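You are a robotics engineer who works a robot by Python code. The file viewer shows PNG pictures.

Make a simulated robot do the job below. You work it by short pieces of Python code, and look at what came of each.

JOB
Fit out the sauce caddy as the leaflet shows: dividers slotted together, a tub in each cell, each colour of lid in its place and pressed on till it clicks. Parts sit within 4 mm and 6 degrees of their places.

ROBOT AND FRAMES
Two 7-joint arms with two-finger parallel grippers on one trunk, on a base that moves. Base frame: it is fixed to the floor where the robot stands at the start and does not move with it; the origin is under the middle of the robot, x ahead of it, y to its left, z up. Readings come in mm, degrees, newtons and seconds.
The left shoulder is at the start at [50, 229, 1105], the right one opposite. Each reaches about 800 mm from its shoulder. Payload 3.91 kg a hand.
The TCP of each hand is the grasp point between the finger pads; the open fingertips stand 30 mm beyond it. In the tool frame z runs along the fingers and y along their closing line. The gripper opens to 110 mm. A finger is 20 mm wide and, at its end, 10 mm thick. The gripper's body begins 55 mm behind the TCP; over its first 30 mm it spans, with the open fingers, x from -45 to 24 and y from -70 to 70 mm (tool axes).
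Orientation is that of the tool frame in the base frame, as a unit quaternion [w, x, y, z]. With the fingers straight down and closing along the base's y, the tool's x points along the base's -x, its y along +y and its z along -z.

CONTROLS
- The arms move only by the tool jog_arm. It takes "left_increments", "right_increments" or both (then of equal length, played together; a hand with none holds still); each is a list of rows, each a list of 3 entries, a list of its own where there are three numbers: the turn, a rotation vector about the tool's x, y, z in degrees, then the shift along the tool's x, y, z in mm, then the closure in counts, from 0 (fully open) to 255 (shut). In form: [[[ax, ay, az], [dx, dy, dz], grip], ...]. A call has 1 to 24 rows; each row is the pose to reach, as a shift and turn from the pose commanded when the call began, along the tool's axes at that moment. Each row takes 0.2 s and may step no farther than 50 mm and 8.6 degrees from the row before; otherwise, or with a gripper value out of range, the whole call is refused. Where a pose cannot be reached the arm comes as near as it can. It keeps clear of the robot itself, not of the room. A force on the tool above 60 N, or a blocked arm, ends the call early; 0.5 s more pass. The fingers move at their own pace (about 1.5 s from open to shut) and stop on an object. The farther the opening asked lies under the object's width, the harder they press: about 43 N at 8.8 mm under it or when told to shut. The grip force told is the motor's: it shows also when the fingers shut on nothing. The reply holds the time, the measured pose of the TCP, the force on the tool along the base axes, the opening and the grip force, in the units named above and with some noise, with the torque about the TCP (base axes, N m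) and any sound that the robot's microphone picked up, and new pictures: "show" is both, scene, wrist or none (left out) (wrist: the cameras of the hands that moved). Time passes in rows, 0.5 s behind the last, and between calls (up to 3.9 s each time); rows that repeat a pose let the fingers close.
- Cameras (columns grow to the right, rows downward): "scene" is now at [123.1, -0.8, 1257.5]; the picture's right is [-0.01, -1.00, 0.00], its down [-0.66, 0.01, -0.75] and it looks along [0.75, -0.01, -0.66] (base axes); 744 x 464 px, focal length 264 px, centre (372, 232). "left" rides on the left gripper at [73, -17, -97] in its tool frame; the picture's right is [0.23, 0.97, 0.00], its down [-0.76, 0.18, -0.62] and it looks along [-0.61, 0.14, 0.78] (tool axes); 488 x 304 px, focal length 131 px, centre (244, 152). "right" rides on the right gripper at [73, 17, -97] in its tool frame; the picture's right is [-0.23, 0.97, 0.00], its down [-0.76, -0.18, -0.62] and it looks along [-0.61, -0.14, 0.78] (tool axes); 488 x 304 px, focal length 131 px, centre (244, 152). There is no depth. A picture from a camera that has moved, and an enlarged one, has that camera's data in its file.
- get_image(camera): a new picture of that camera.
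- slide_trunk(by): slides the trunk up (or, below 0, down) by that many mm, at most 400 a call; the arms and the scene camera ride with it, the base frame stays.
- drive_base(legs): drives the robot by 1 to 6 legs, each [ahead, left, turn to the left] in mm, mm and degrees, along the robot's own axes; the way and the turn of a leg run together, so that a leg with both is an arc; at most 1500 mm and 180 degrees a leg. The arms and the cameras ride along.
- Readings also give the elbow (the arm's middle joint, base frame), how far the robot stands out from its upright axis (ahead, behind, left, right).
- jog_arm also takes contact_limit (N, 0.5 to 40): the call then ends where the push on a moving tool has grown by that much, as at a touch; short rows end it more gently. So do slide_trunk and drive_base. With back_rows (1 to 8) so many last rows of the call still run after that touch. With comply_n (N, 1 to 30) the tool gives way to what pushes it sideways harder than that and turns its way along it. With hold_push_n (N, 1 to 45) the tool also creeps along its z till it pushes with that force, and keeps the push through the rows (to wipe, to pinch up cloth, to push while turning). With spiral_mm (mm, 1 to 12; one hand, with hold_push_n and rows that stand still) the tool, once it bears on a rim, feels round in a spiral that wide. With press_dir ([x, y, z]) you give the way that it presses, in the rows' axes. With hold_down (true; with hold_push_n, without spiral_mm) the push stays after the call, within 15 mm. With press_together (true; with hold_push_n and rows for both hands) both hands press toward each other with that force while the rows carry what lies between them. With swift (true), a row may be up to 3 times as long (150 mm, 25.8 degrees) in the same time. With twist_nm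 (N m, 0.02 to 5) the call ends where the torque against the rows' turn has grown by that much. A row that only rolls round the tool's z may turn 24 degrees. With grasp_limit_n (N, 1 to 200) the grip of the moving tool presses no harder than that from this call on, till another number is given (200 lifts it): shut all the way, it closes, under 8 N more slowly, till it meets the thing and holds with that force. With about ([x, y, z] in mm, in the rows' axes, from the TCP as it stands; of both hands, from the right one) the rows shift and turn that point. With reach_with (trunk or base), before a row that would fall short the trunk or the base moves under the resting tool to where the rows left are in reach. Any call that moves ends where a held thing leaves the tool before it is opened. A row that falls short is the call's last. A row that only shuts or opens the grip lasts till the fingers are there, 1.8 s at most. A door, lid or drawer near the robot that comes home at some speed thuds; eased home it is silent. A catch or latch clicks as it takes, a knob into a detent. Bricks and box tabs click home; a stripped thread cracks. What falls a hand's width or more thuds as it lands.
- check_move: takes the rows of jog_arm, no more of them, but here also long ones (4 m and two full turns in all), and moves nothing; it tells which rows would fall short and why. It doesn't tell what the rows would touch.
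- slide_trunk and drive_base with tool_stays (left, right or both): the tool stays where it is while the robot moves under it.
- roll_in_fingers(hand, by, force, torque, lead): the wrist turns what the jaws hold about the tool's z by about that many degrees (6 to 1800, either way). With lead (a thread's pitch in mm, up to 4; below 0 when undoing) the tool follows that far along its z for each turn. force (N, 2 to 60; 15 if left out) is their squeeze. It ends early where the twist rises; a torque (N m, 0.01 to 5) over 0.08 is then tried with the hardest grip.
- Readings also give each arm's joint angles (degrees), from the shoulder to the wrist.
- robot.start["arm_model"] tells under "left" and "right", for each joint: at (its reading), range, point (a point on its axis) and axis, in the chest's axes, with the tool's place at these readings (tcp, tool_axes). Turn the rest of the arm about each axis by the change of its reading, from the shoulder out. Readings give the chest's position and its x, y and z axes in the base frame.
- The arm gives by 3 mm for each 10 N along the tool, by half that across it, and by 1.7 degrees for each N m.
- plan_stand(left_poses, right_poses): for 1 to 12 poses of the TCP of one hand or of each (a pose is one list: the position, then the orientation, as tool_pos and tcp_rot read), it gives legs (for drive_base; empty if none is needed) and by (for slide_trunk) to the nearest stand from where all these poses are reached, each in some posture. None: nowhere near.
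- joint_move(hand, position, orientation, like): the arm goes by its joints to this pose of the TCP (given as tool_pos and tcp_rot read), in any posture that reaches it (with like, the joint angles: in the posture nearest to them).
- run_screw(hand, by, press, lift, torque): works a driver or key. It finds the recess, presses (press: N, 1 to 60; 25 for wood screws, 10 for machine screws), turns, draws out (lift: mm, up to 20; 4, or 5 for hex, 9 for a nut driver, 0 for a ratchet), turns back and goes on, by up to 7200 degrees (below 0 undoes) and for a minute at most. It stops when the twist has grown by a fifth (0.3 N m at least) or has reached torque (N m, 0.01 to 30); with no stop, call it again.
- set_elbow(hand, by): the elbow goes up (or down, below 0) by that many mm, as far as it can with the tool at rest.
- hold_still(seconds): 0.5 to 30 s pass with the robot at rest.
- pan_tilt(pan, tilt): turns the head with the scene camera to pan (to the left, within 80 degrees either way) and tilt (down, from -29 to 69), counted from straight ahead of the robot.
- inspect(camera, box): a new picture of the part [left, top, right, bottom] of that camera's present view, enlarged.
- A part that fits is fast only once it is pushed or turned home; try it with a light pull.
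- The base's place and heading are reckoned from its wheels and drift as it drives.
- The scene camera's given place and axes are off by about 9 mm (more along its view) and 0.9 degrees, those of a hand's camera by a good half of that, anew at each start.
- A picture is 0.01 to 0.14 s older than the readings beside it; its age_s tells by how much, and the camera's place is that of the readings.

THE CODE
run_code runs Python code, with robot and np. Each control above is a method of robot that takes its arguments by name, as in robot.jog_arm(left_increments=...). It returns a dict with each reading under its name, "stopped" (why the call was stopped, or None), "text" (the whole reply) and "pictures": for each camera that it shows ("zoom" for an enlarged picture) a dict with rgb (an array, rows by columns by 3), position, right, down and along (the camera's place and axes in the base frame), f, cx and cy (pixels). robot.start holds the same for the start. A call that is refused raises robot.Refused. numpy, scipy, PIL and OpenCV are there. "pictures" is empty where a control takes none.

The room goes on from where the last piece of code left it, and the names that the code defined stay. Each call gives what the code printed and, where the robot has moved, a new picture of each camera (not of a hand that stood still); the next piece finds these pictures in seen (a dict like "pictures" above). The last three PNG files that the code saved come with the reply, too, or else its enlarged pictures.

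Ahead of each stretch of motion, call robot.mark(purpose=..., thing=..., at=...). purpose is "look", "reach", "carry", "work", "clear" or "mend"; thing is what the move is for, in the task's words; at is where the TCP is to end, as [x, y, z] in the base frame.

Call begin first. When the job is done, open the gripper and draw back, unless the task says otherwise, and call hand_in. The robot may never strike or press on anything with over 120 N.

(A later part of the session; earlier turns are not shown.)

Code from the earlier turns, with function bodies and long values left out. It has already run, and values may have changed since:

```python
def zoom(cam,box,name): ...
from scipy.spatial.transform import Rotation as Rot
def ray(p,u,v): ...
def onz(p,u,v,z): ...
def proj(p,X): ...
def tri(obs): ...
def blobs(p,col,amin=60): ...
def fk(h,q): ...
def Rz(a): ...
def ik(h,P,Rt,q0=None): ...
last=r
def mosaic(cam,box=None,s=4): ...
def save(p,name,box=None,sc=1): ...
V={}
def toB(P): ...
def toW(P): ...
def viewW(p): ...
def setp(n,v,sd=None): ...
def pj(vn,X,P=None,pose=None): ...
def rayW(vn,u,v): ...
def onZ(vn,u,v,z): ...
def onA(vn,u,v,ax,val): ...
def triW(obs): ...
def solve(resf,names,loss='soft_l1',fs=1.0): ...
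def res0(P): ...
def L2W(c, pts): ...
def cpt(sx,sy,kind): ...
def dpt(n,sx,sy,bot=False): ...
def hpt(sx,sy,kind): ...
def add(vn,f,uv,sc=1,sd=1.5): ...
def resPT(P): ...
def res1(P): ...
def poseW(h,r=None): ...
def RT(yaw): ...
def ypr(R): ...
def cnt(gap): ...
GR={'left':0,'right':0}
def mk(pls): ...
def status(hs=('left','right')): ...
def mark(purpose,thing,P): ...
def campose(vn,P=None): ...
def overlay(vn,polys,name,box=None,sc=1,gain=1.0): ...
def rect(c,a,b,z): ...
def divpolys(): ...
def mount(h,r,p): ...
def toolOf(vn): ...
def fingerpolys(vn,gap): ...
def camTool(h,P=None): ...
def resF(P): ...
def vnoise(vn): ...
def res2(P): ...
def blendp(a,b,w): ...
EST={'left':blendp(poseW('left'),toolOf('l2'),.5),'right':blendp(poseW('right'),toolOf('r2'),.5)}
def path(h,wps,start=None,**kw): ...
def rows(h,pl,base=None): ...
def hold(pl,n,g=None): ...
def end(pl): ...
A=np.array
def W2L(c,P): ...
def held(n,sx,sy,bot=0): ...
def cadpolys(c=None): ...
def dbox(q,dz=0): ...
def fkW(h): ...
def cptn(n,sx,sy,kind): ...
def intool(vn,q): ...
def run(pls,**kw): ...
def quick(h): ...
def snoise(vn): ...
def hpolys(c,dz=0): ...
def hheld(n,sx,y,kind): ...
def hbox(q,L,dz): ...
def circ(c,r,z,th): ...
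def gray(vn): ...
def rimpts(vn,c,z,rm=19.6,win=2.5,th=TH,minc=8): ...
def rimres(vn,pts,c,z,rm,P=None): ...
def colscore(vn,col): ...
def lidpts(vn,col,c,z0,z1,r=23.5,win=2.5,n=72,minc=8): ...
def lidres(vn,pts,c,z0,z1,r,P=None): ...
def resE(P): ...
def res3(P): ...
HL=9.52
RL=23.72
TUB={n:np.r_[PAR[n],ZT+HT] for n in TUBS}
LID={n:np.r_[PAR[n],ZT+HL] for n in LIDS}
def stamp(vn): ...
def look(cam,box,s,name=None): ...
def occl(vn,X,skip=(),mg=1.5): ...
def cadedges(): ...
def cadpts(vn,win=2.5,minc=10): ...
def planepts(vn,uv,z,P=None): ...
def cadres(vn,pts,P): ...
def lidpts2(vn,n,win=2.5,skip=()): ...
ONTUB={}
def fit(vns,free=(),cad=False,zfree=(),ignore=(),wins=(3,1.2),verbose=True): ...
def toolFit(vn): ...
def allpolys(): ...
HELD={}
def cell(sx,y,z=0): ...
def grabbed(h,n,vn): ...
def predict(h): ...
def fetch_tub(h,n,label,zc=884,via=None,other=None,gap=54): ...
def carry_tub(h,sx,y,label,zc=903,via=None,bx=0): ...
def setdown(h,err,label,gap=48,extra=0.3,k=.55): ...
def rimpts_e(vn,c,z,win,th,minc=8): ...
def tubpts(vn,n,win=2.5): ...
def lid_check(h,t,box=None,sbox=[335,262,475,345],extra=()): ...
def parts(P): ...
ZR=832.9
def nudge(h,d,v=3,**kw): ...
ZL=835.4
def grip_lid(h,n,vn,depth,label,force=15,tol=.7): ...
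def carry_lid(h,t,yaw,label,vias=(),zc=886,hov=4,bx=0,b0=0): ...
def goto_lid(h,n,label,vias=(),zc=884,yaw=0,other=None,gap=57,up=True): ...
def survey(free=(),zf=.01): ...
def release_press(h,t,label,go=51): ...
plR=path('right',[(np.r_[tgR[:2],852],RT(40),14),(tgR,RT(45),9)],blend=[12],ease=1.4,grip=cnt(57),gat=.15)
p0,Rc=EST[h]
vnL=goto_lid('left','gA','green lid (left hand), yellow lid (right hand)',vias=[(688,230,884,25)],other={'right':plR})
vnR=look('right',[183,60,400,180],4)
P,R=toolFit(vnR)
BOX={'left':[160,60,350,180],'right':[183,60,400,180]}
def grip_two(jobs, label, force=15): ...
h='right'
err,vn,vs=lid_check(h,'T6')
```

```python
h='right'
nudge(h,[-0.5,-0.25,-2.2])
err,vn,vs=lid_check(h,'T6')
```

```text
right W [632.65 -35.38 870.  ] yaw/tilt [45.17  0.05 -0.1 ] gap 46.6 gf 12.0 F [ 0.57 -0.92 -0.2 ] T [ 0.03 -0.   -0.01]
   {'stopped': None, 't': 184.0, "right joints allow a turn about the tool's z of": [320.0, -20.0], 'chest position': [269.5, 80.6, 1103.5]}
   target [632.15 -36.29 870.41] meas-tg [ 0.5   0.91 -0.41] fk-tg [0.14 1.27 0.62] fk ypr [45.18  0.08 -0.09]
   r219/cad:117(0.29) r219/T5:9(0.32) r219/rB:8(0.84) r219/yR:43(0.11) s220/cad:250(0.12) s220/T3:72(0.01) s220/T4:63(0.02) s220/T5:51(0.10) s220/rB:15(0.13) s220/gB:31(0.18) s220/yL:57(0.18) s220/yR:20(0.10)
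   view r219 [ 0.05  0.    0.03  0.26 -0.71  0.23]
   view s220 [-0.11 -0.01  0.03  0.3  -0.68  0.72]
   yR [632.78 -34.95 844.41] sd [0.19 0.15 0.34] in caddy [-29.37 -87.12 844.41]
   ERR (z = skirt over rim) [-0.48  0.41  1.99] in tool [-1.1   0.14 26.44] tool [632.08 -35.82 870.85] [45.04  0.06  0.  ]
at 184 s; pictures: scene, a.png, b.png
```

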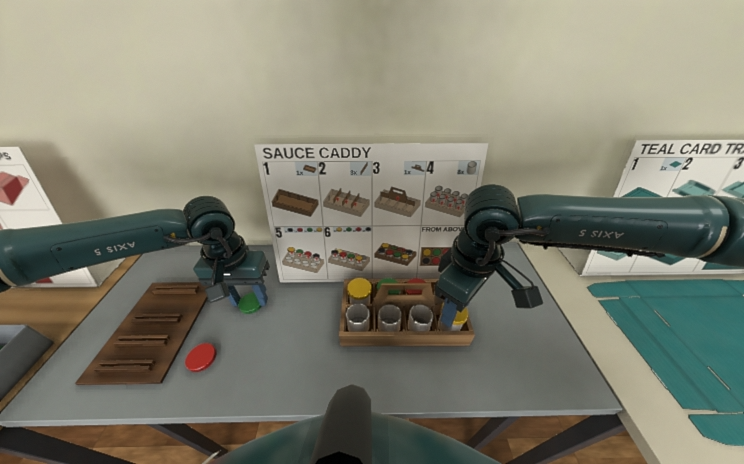

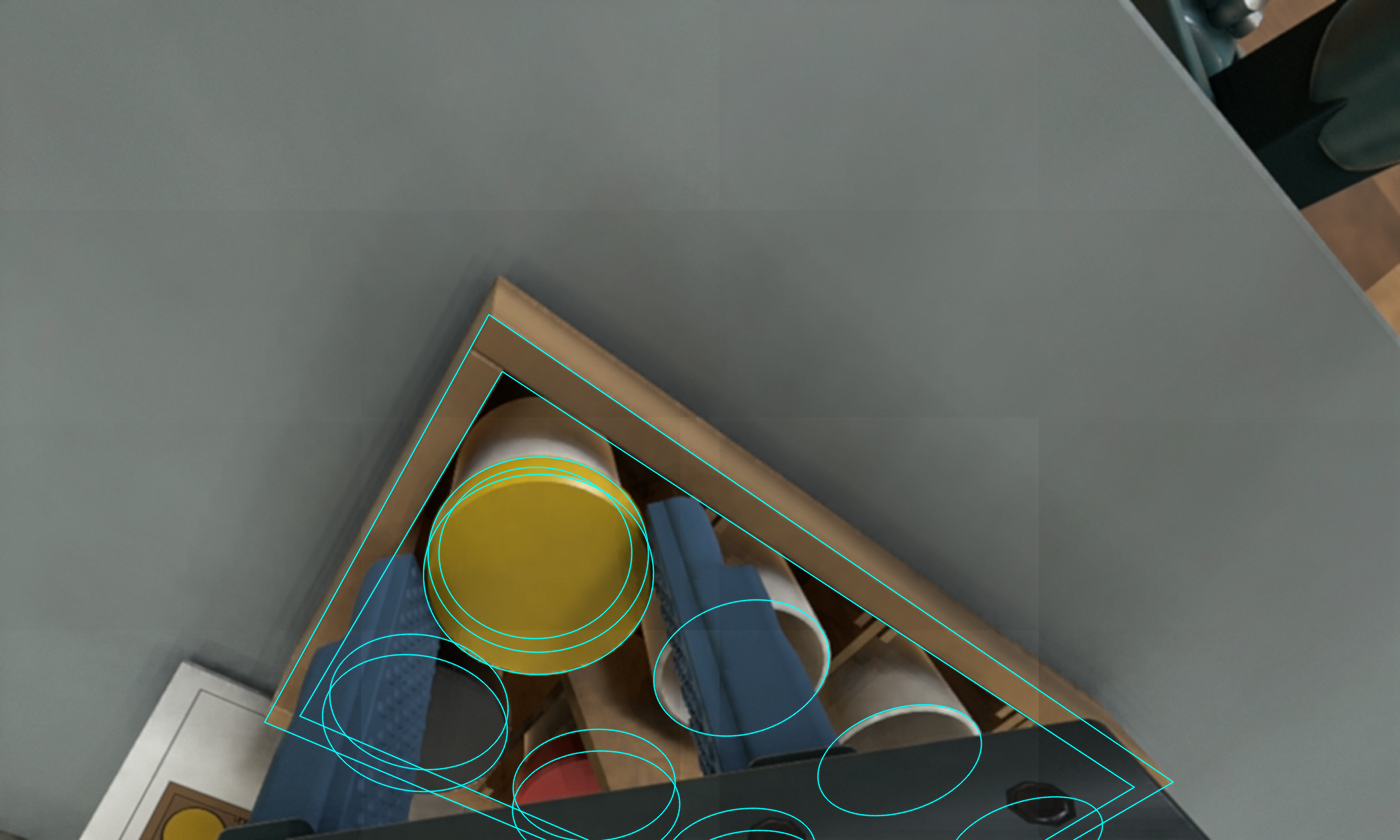

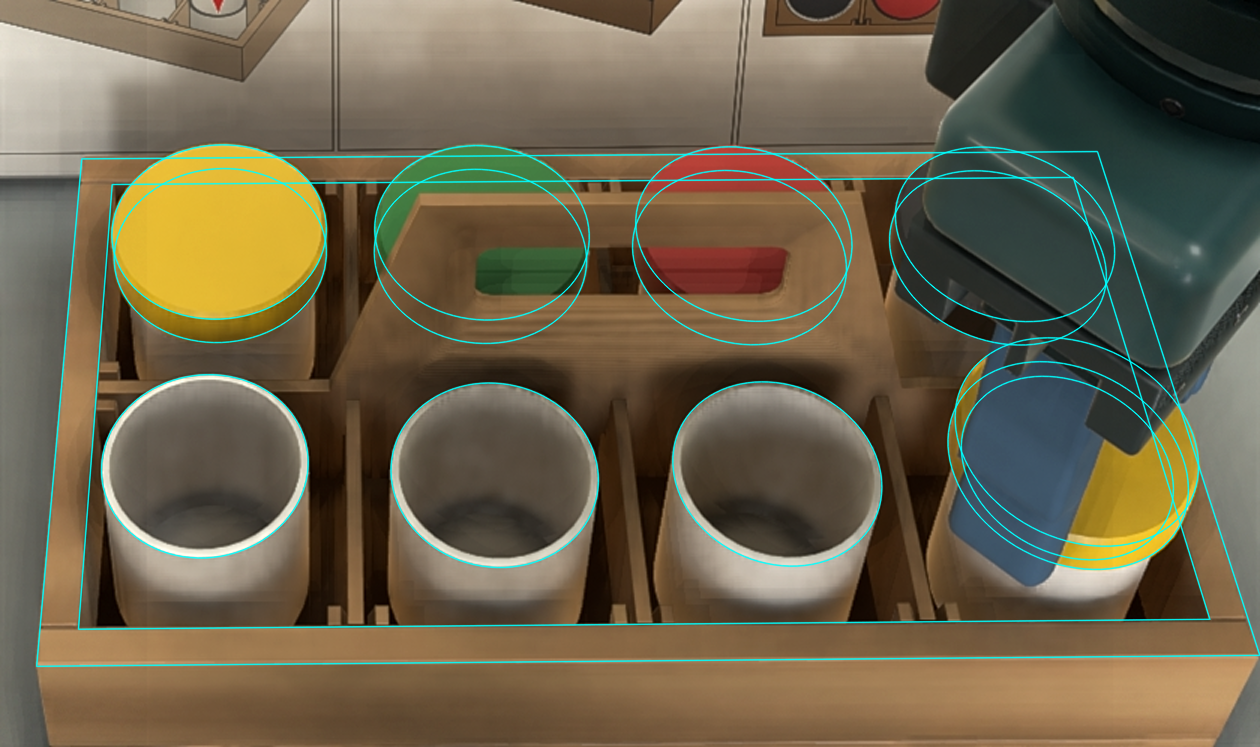

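```python
h='right'
mark('work','yellow lid on near right tub',EST[h][0]+[0,0,-9])
nudge(h,[0.3,-0.3,-12],v=1.8,contact_limit=6)
print(last.get('heard'))
vn=look(h,[150,30,400,180],4);vs=look('scene',[335,262,475,345],6)
predict(h);LID['yR'][2]=ZL
fit([vn,vs],free=['yR'],zfree={'yR':1.5},ignore=['T6'],wins=(2.5,1.0));print(toolFit(vn)[0])
overlay(vn,allpolys(),'a.png',None,1.4,1.3);overlay(vs,allpolys(),'b.png',None,1.5,1.2)
```

```text
right W [632.63 -35.79 862.6 ] yaw/tilt [45.17  0.15 -0.05] gap 46.6 gf 11.8 F [-1.04 -1.    1.2 ] T [-0.01  0.02  0.03]
   {'stopped': "stopped in row 8 (right hand): the force on the tool changed by as much as was asked; the commanded pose now lies on the row's line, as far along as the tool got", 't': 186.2, "right joints allow a turn about the tool's z of": [320.0, -20.0], 'chest position': [269.4, 80.6, 1103.4], 'heard': 'snap', 'stopped in row 8 (right hand)': "the force on the tool changed by as much as was asked; the commanded pose now lies on the row's line, as far along as the tool got"}
   target [632.63 -36.27 858.27] meas-tg [-0.    0.48  4.33] fk-tg [0.59 0.13 4.84] fk ypr [45.04  0.11 -0.12]
snap
   r221/cad:96(0.18) r221/yR:53(0.14) r221/kR:12(0.36) s222/cad:248(0.12) s222/T3:72(0.10) s222/T4:63(0.02) s222/T5:50(0.08) s222/rB:15(0.13) s222/gB:31(0.15) s222/yL:58(0.19) s222/yR:19(0.09)
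   view r221 [-0.02  0.02 -0.01  0.35  0.3  -0.69]
   view s222 [-0.12 -0.    0.03  0.24 -0.75  0.75]
   yR [633.2  -35.41 836.74] sd [0.22 0.16 0.42] in caddy [-28.96 -87.59 836.74]
[632.79 -36.02 862.35]
at 186 s; pictures: scene, right, a.png, b.png
```

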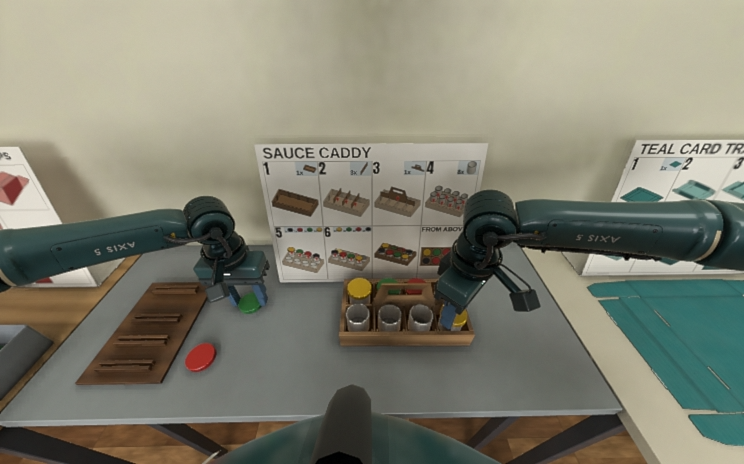

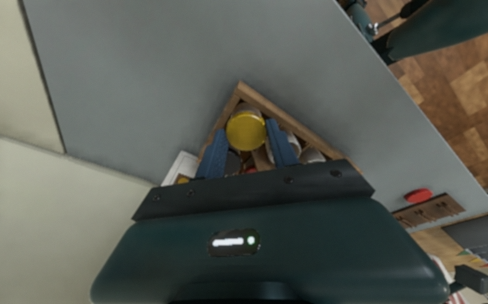

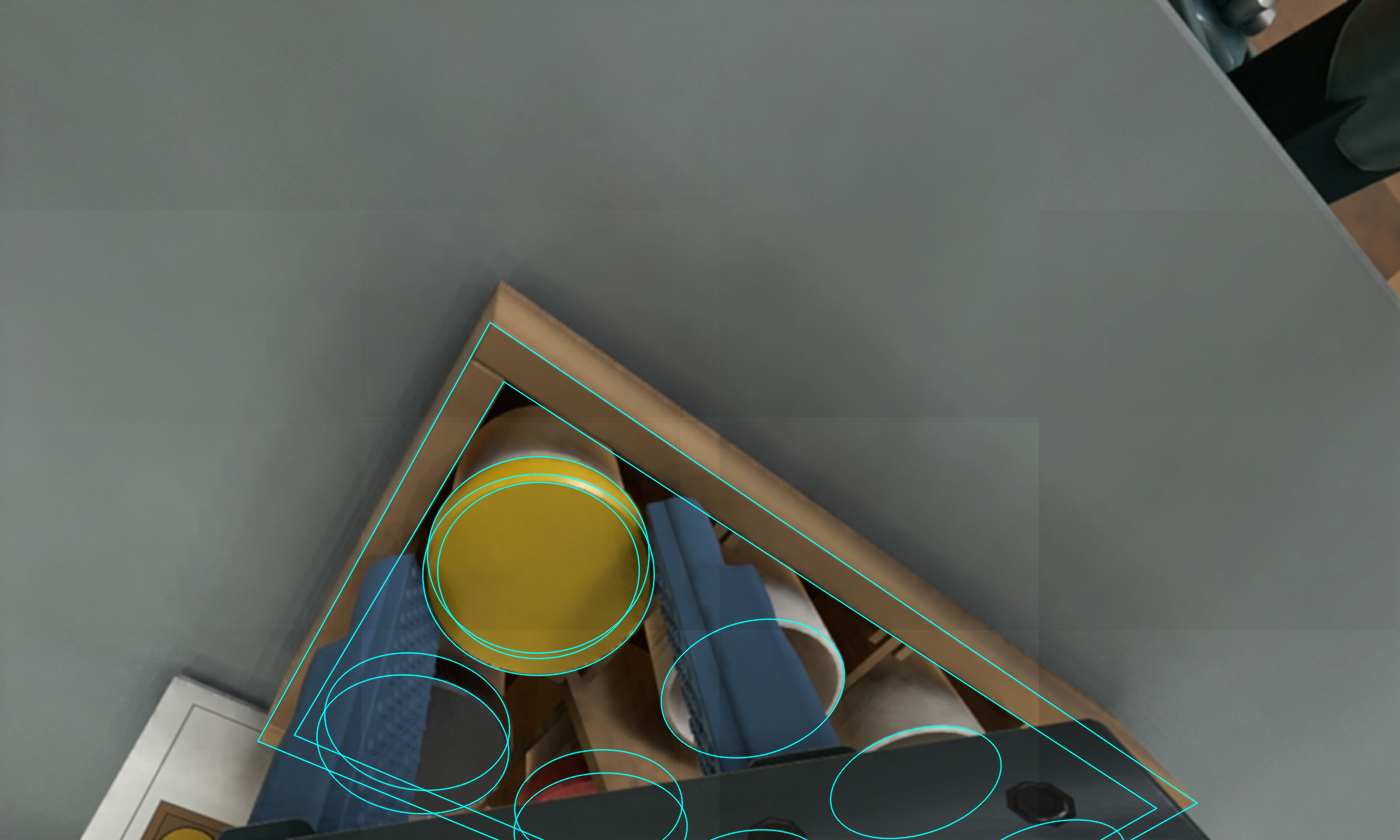

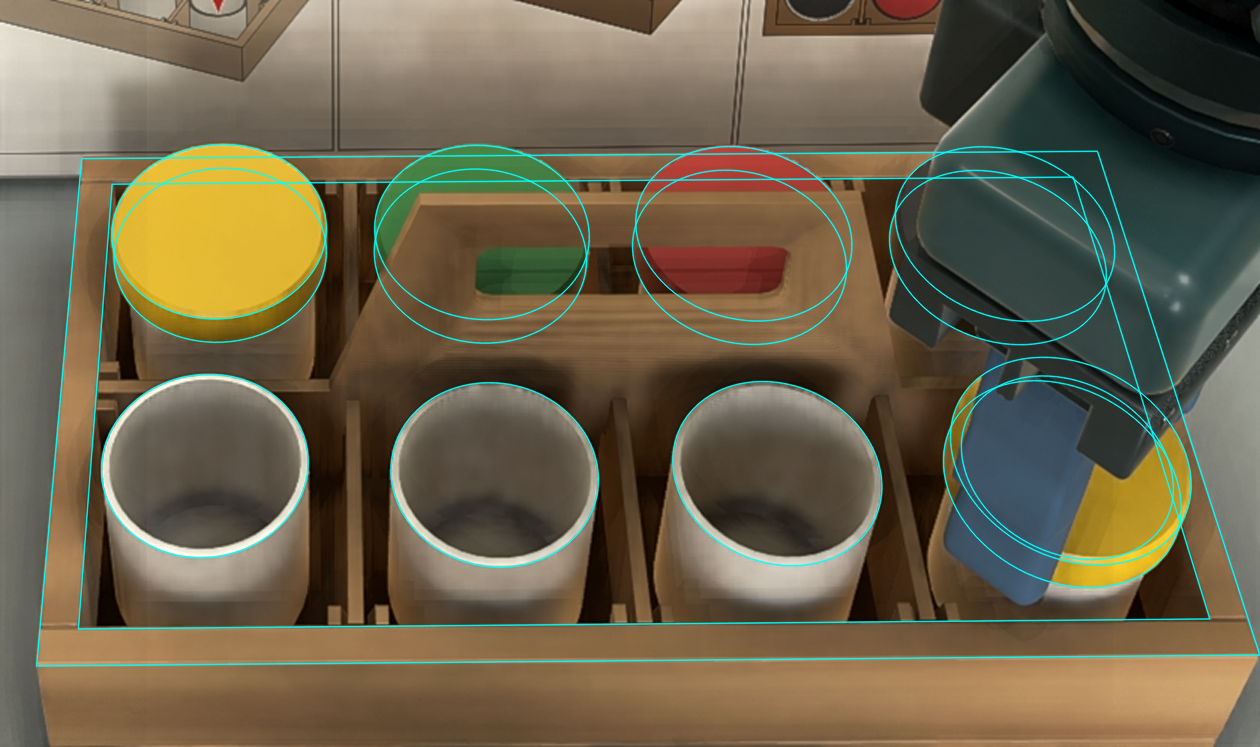

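```python
h='right'
HELD.pop(h);ONTUB['yR']='T6';LID['yR']=np.r_[TUB['T6'][:2],ZL]
P,R=toolFit(vn);EST[h]=(A([632.7,-35.9,862.8]),EST[h][1])
p0,Rc=EST[h]
mark('clear','yellow lid on near right tub',p0+[0,0,20])
run({h:[(p0,Rc,cnt(54))]})
plR=path('right',[(p0+[0,0,26],Rc,16),(A([520,-230,930.]),RT(10),40)],blend=[10],ease=1.4)
def carry_lid2(h,t,yaw,label,vias=(),zc=886,hov=4,bx=0,b0=0,other=None,lift=35):
    n,o=HELD[h];p0,Rc=EST[h];Rt=RT(yaw)
    tg=TUB[t]+[b0,0,HL+hov]-Rt@o;top=tg.copy();top[2]=zc;top[0]+=bx
    wps=[(p0+[0,0,lift],Rc,22)]+[(A(v[:3],float),RT(v[3]),38) for v in vias]+[(top,Rt,30),(tg,Rt,8)]
    pl=path(h,wps,blend=[14]+[35]*len(vias)+[10],ease=1.6)
    print('rows',len(pl));pls={h:hold(pl,1),**(other or {})}
    c=robot.check_move(**mk(pls))['text'];print(c)
    assert 'every row' in c
    mark('carry',label,tg-[0,0,8]);run(pls)
carry_lid2('left','T5',0,'green lid on near tub, second from right',vias=[(626,215,886,0)],hov=4.5,bx=-5,b0=-0.8,other={'right':plR})
vs0=None
err,vn,vs=lid_check('left','T5')
```

```text
right W [631.92 -37.54 863.7 ] yaw/tilt [45.17  0.15 -0.05] gap 53.4 gf 0.1 F [ 0.66 -0.29  0.1 ] T [ 0.06 -0.03  0.01]
   {'stopped': None, 't': 186.8, "right joints allow a turn about the tool's z of": [320.0, -20.0], 'chest position': [269.5, 80.6, 1103.4]}
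   target [632.7 -35.9 862.8] meas-tg [-0.78 -1.64  0.9 ] fk-tg [-0.24 -0.58 -0.27] fk ypr [45.14 -0.01 -0.11]
rows 16
every row is in reach
left W [631.44  24.52 872.9 ] yaw/tilt [ 0.13 -0.22 -0.13] gap 46.4 gf 12.4 F [ 0.03 -0.2   0.  ] T [ 0.04 -0.    0.01]
right W [ 518.64 -229.53  930.8 ] yaw/tilt [ 9.89 -0.32 -0.17] gap 53.4 gf 0.0 F [ 0.03 -0.2  -0.1 ] T [ 0.01 -0.08 -0.01]
   {'stopped': None, 't': 190.3, "left joints allow a turn about the tool's z of": [80.0, -270.0], "right joints allow a turn about the tool's z of": [320.0, -20.0], 'chest position': [269.2, 78.8, 1103.1]}
   target [632.11  23.77 875.49] meas-tg [-0.67  0.75 -2.59] fk-tg [-0.49 -0.84 -3.77] fk ypr [ 0.01 -0.21 -0.03]
   target [ 520. -230.  930.] meas-tg [-1.36  0.47  0.8 ] fk-tg [-0.12 -0.73  0.28] fk ypr [ 9.78 -0.25 -0.17]
   l223/cad:200(0.28) l223/T3:72(0.11) l223/T4:39(0.10) l223/gA:60(0.11) l223/yL:20(0.10) l223/yR:52(0.45) l223/kR:16(0.24) s224/cad:230(0.22) s224/T3:72(0.05) s224/T4:43(0.10) s224/gA:52(0.12) s224/gB:19(0.25) s224/yL:55(0.16)
   view l223 [ 0.02 -0.01  0.09  0.42  0.64 -0.85]
   view s224 [-0.06  0.02  0.1   0.18 -0.17  0.74]
   gA [630.95  24.14 845.15] sd [0.19 0.13 0.31] in caddy [-31.36 -28.04 845.15]
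   ERR (z = skirt over rim) [-1.66  0.33  2.73] in tool [ 0.22  0.03 28.29] tool [631.22  24.14 873.44] [ 0.1  -0.09 -0.05]
at 190 s; pictures: scene, right, left, a.png, b.png
```

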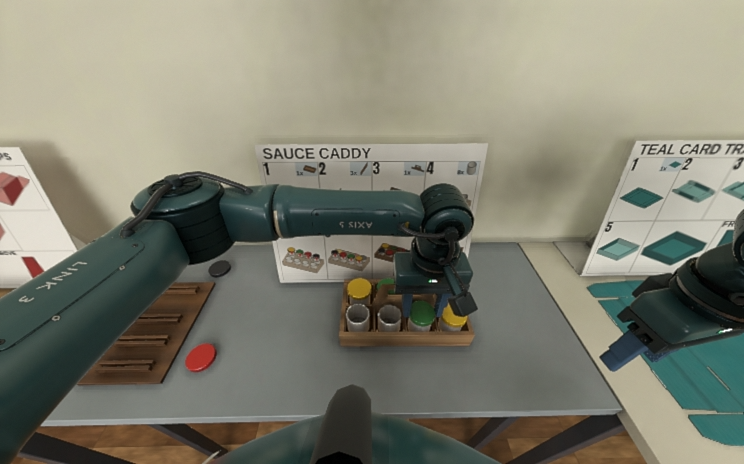

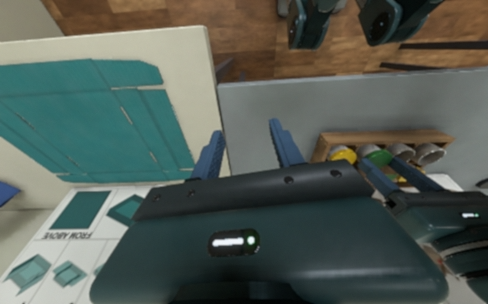

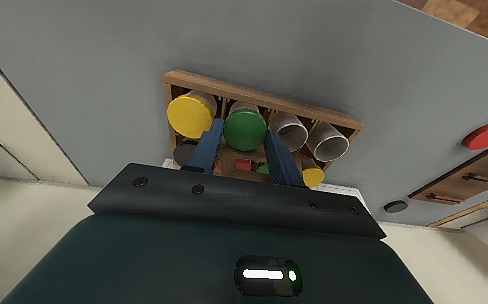

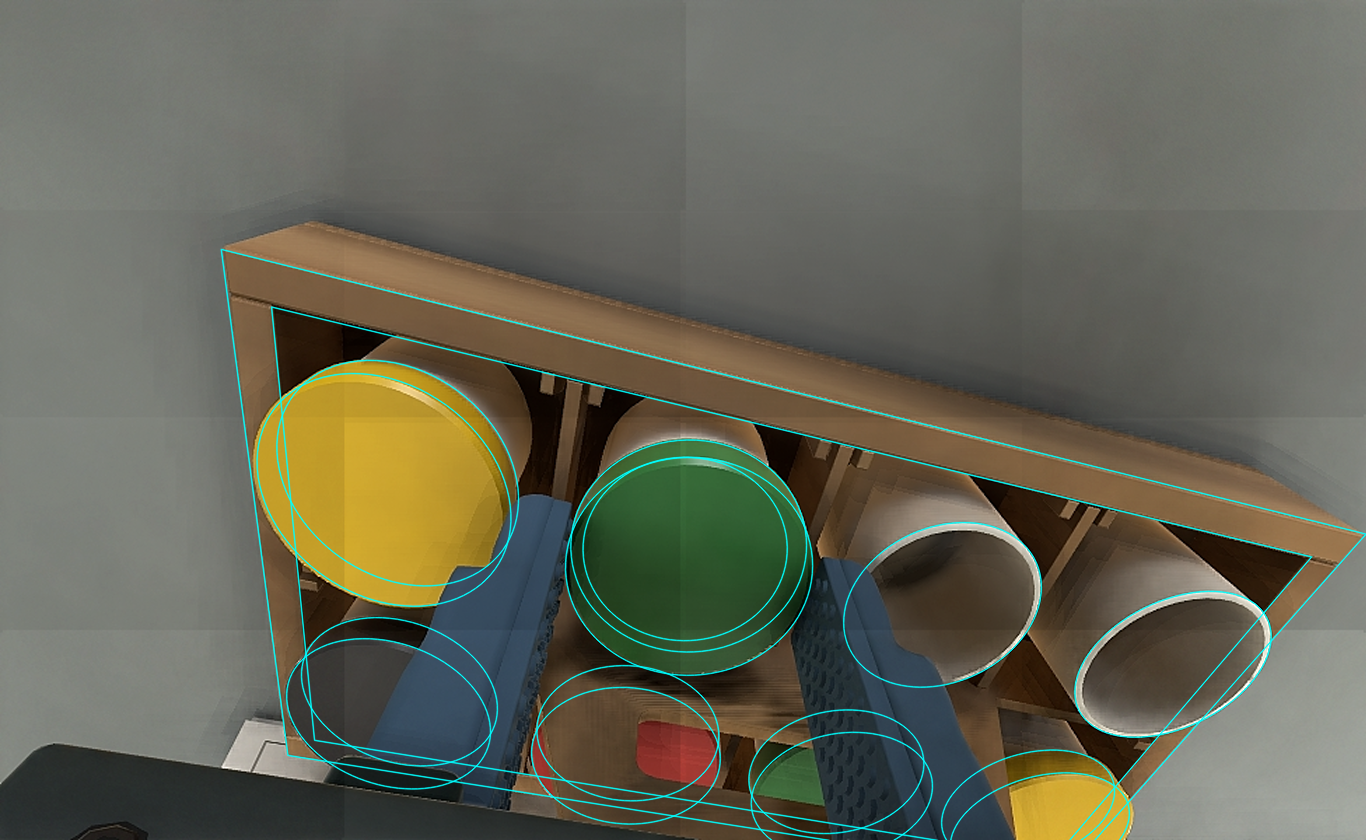

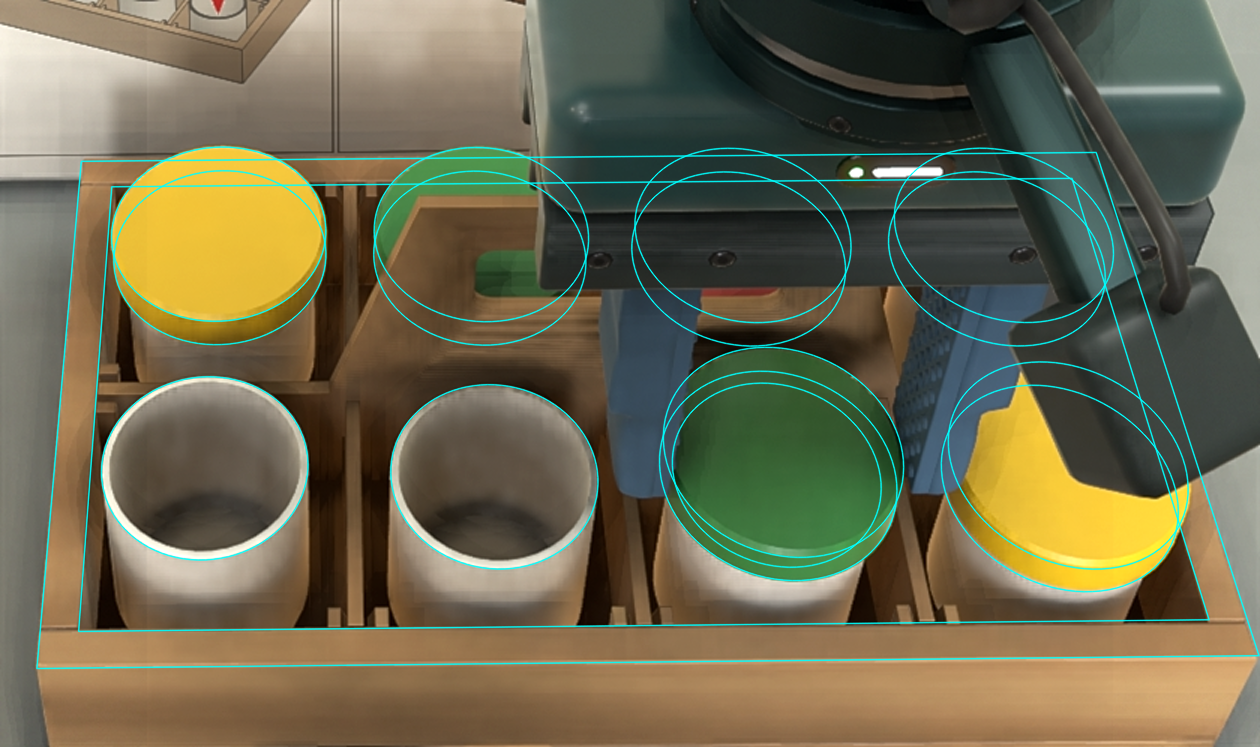

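```python
h='left'
nudge(h,[1.35,-0.25,-1.5])
err,vn,vs=lid_check('left','T5')
```

```text
left W [634.93  23.71 870.6 ] yaw/tilt [ 0.13 -0.22 -0.13] gap 46.4 gf 13.1 F [-0.1  -0.02  0.6 ] T [ 0.01  0.   -0.02]
   {'stopped': None, 't': 191.0, "left joints allow a turn about the tool's z of": [80.0, -270.0], 'chest position': [269.2, 78.8, 1103.1]}
   target [633.22  23.78 873.08] meas-tg [ 1.71 -0.07 -2.48] fk-tg [ 1.07 -1.78 -2.76] fk ypr [ 0.1  -0.28 -0.08]
   l225/cad:193(0.21) l225/T3:72(0.10) l225/T4:43(0.10) l225/gA:61(0.08) l225/yL:21(0.09) l225/yR:51(0.34) l225/kR:16(0.34) s226/cad:233(0.22) s226/T3:72(0.01) s226/T4:45(0.11) s226/gA:53(0.11) s226/gB:19(0.27) s226/yL:55(0.16) s226/yR:16(0.51)
   view l225 [ 0.03 -0.06 -0.03 -0.26  0.21  0.86]
   view s226 [-0.06  0.03  0.13  0.24 -0.08  0.83]
   gA [633.32  22.93 843.76] sd [0.18 0.12 0.29] in caddy [-28.98 -29.25 843.76]
   ERR (z = skirt over rim) [ 0.71 -0.89  1.34] in tool [ 0.21  0.   28.38] tool [633.61  22.95 872.14] [ 0.06 -0.16 -0.05]
at 191 s; pictures: scene, a.png, b.png
```

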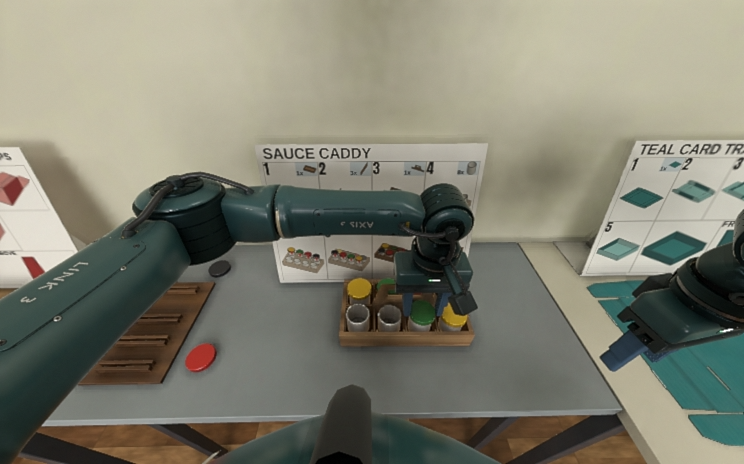

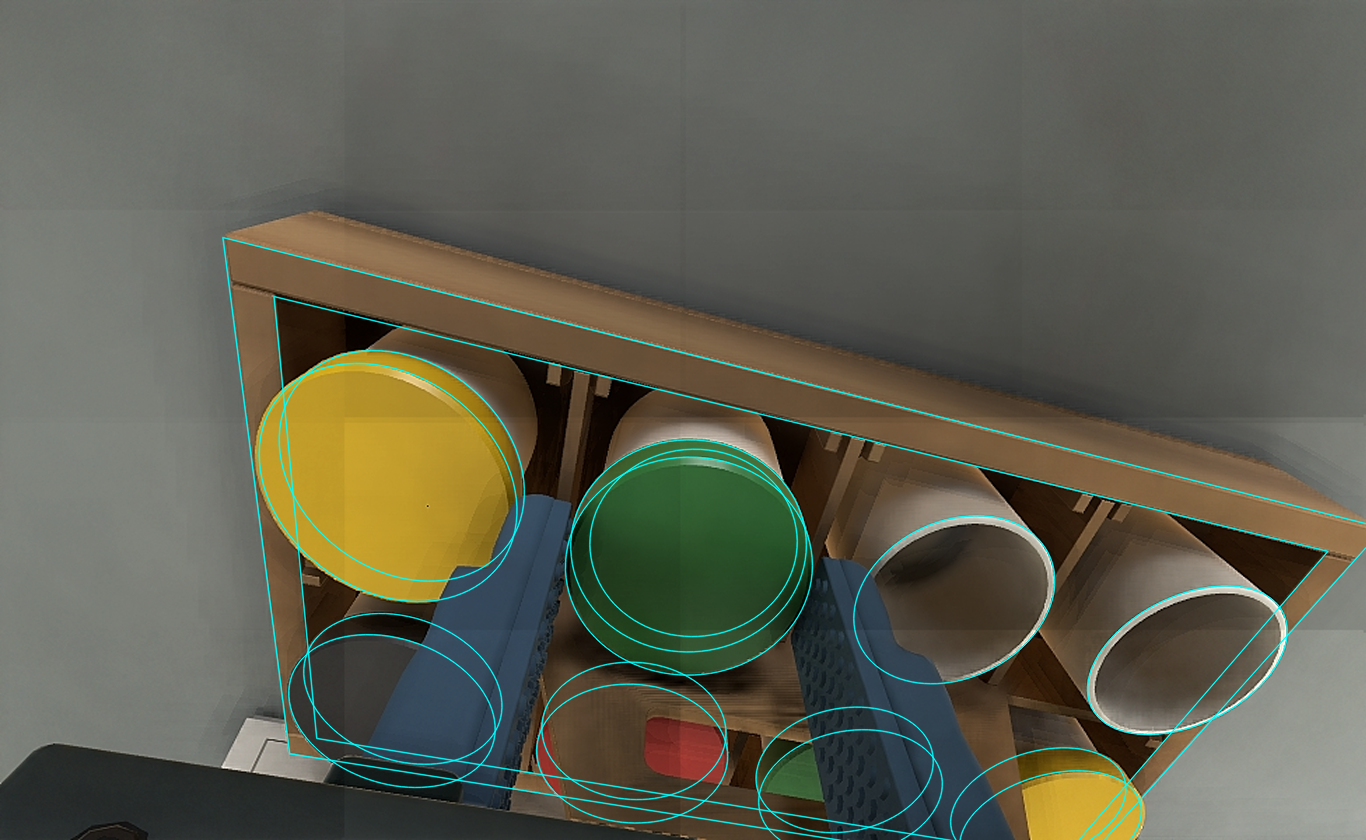

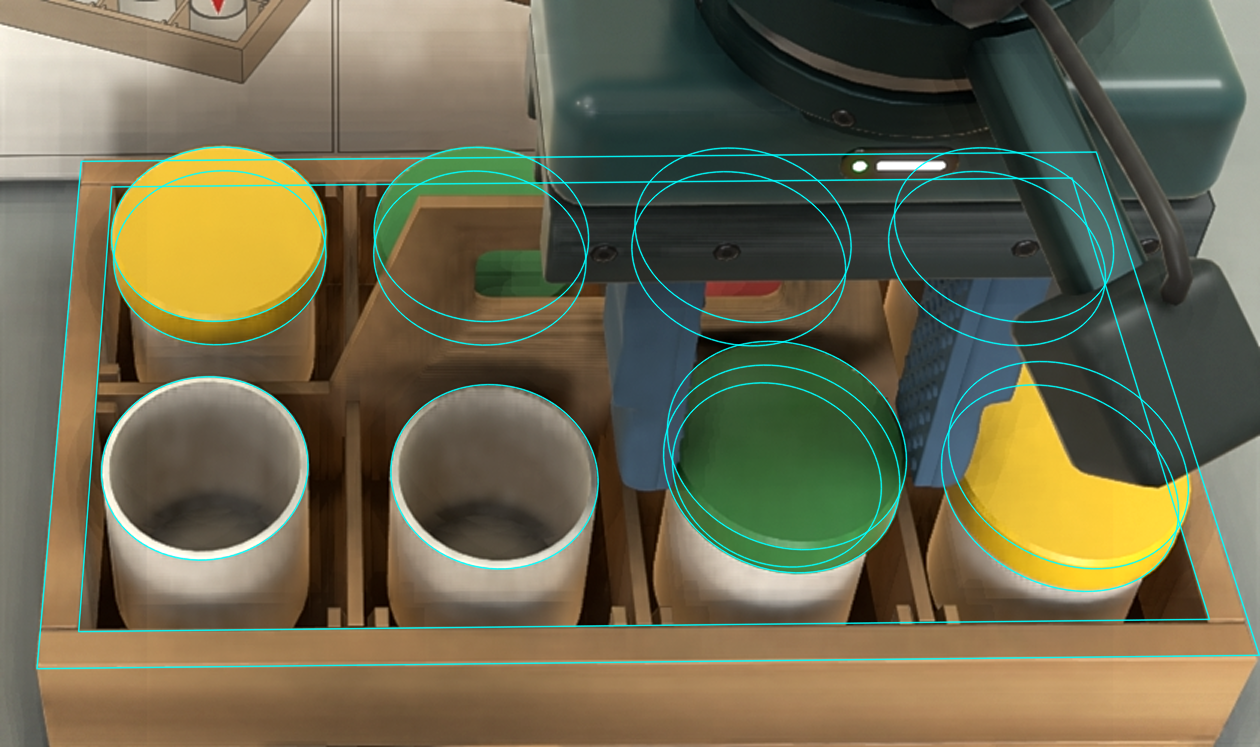

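```python
h='left'
p0,Rc=EST[h]
pl=[(p0+[-.5,.65,-.4],Rc,GR[h]),(p0+[-.5,.65,-1.4],Rc,GR[h]),(p0+[-.5,.65,-2.7],Rc,GR[h]),(p0+[-.5,.65,-3.7],Rc,GR[h])]
run({h:pl},contact_limit=2.5)
err,vn,vs=lid_check('left','T5')
```

```text
left W [634.33  24.22 871.3 ] yaw/tilt [ 0.13 -0.22 -0.13] gap 46.2 gf 12.0 F [ 0.31 -0.05 -0.3 ] T [ 0.02  0.   -0.02]
   {'stopped': "stopped in row 4 (left hand): the force on the tool changed by as much as was asked; the commanded pose now lies on the row's line, as far along as the tool got", 't': 192.7, "left joints allow a turn about the tool's z of": [80.0, -270.0], 'chest position': [269.2, 78.9, 1103.1], 'stopped in row 4 (left hand)': "the force on the tool changed by as much as was asked; the commanded pose now lies on the row's line, as far along as the tool got"}
   target [633.32  24.41 868.51] meas-tg [ 1.01 -0.19  2.79] fk-tg [ 0.65 -2.37  0.73] fk ypr [ 0.09 -0.18 -0.09]
   l227/cad:193(0.30) l227/T3:72(0.09) l227/T4:43(0.09) l227/gA:59(0.30) l227/yL:25(0.12) l227/yR:52(0.41) l227/kR:17(0.36) s228/cad:231(0.15) s228/T3:72(0.01) s228/T4:44(0.07) s228/gA:35(0.18) s228/gB:19(0.18) s228/yL:56(0.18)
   view l227 [ 0.03  0.03  0.06  1.31 -0.   -0.54]
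   view s228 [-0.08  0.   -0.01  0.13 -0.3   0.82]
   gA [633.11  23.48 841.06] sd [0.24 0.13 0.34] in caddy [-29.2  -28.7  841.06]
   ERR (z = skirt over rim) [ 0.5  -0.34 -1.36] in tool [ 0.27  0.17 29.45] tool [633.49  23.35 870.51] [ 0.08 -0.23 -0.08]
at 193 s; pictures: scene, a.png, b.png
```

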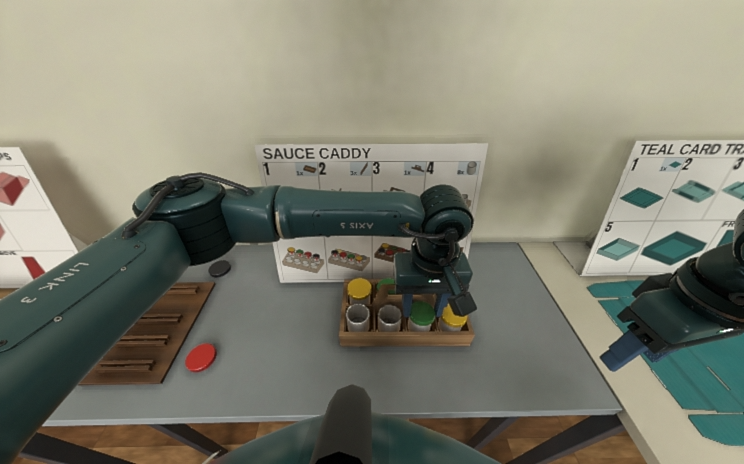

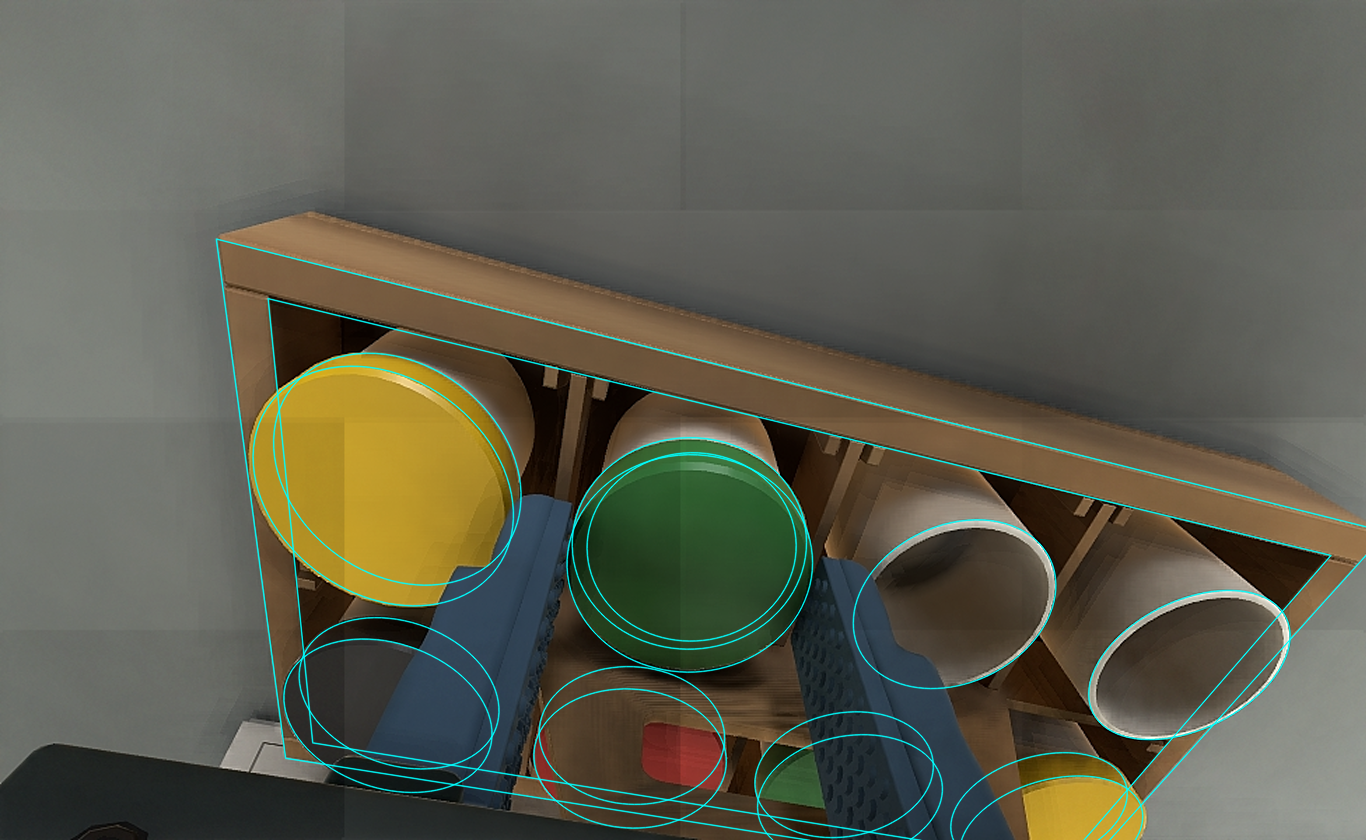

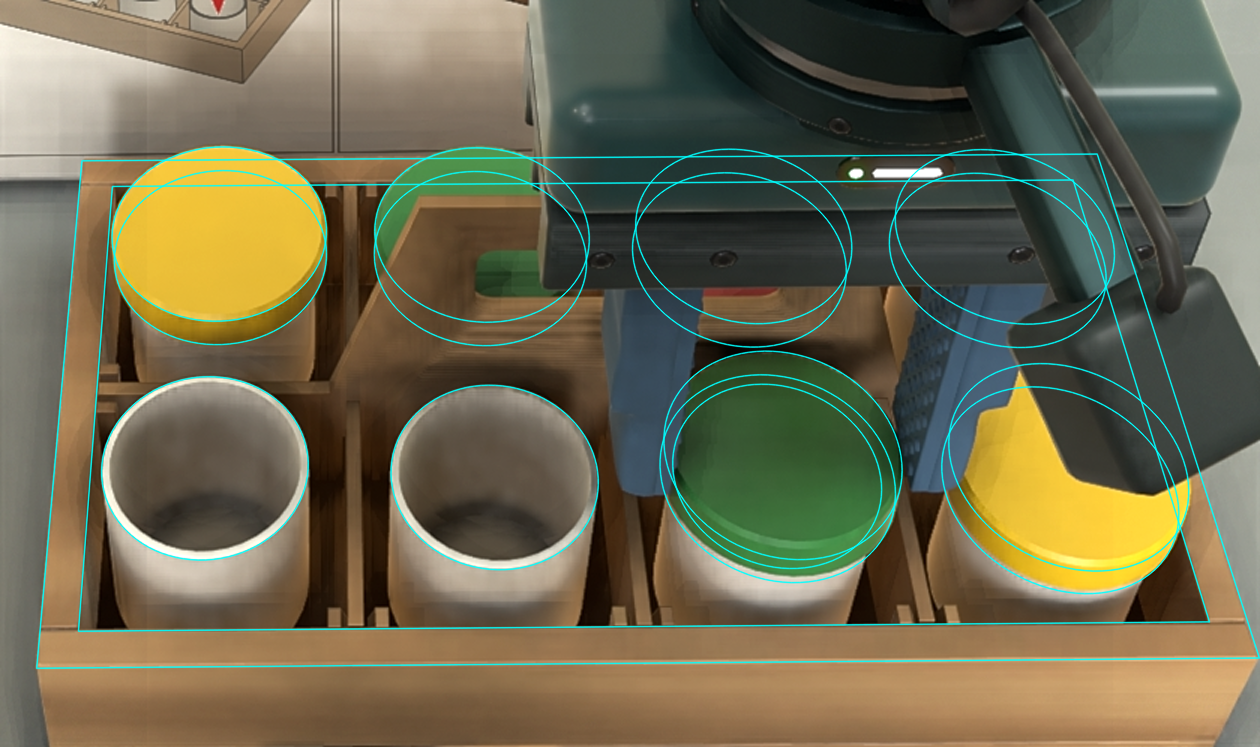

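```python
z1=look('left',[213,96,279,156],6);z2=look('scene',[398,294,446,334],6)
from PIL import Image
overlay(z1,[],'a.png',None,2.2,1.8);overlay(z2,[],'b.png',None,3.2,1.6)
```

```text
at 193 s; pictures: a.png, b.png
```

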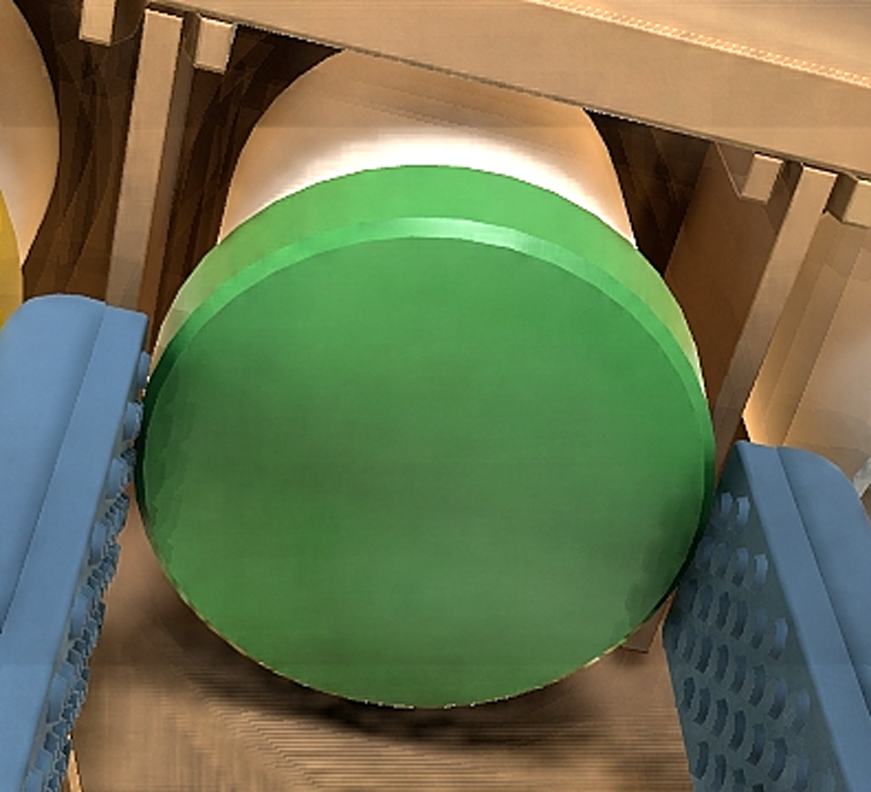

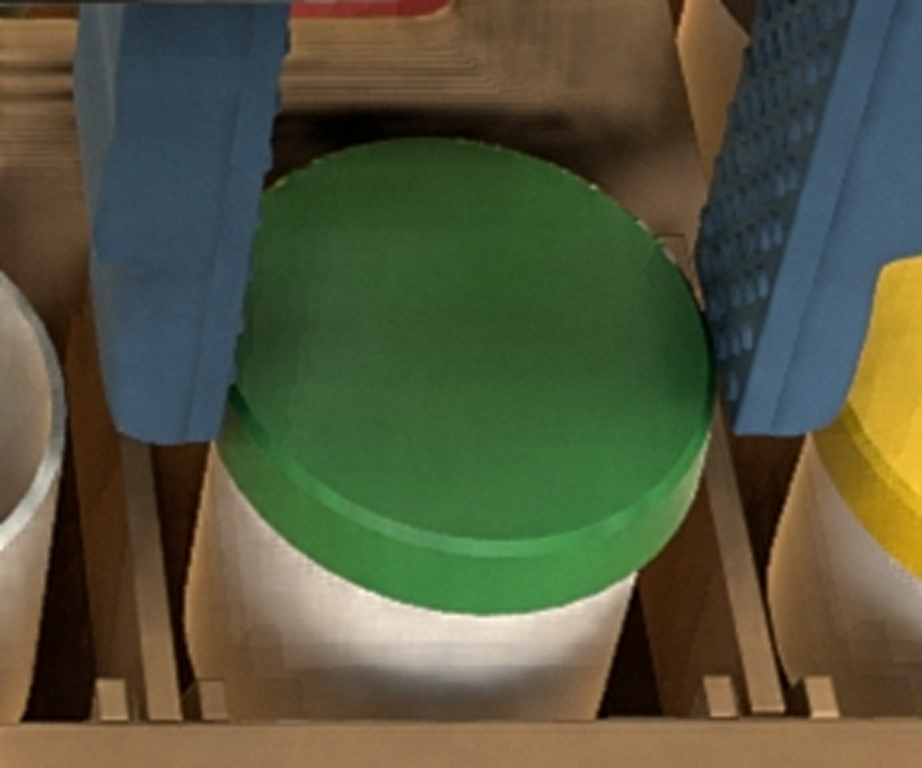

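```python
from scipy.optimize import least_squares
def lid_tilt(n,vns,t,show=True,x0=None):
    pts={v:lidpts2(v,n,4.0,skip=(t,)) for v in vns}
    def res(x):
        Rl=Rot.from_rotvec(np.radians([x[3],x[4],0])).as_matrix();out=[]
        for v in vns:
            q=pts[v];p=V[v];R,tt=campose(v)
            d=np.stack([(q[:,1]-p['cx'])/p['f'],(q[:,2]-p['cy'])/p['f'],np.ones(len(q))],1)@R.T@Rl;o=(tt-x[:3])@Rl
            at=lambda z:(o+d*((z-o[2])/d[:,2])[:,None])[:,:2]
            a,b=at(-HL),at(-1);e=b-a;u=np.clip(-(a*e).sum(1)/((e*e).sum(1)+1e-9),0,1)
            out.append(np.minimum(np.linalg.norm(a+u[:,None]*e,axis=1)-RL,np.linalg.norm(at(0),axis=1)-(RL-1)))
        return np.concatenate(out)
    s=least_squares(res,np.r_[LID[n],0,0] if x0 is None else x0,loss='cauchy',f_scale=.25)
    x=s.x;Rl=Rot.from_rotvec(np.radians([x[3],x[4],0])).as_matrix()
    print(n,'top',x[:3],'rotX,rotY',x[3:],'med',np.median(np.abs(s.fun)),'n',[len(p) for p in pts.values()])
    b=x[:3]+Rl@[0,0,-HL];print('   skirt centre - rim centre',b-TUB[t],' near/far skirt z over rim',(b+Rl@[-22,0,0])[2]-ZR,(b+Rl@[22,0,0])[2]-ZR)
    if show:
        th=np.linspace(0,2*np.pi,73)
        P=[np.c_[r*np.cos(th),r*np.sin(th),z+0*th]@Rl.T+x[:3] for r,z in [(RL-1,0),(RL,-HL)]]
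        for v,f in zip(vns,['a.png','b.png']):
            uv=pj(v,x[:3]);w=130 if v[0]!='s' else 120
            overlay(v,P,f,[int(uv[0]-w),int(uv[1]-w),int(uv[0]+w),int(uv[1]+w)],3.5,1.6)
    return x
x=lid_tilt('gA',[vn,vs],'T5')
```

```text
gA top [633.12  23.31 842.69] rotX,rotY [0.06 5.27] med 0.1462411756961579 n [59, 52]
   skirt centre - rim centre [-0.36 -0.5   0.31]  near/far skirt z over rim 2.330576541419873 -1.7111276920462615
at 193 s; pictures: a.png, b.png
```

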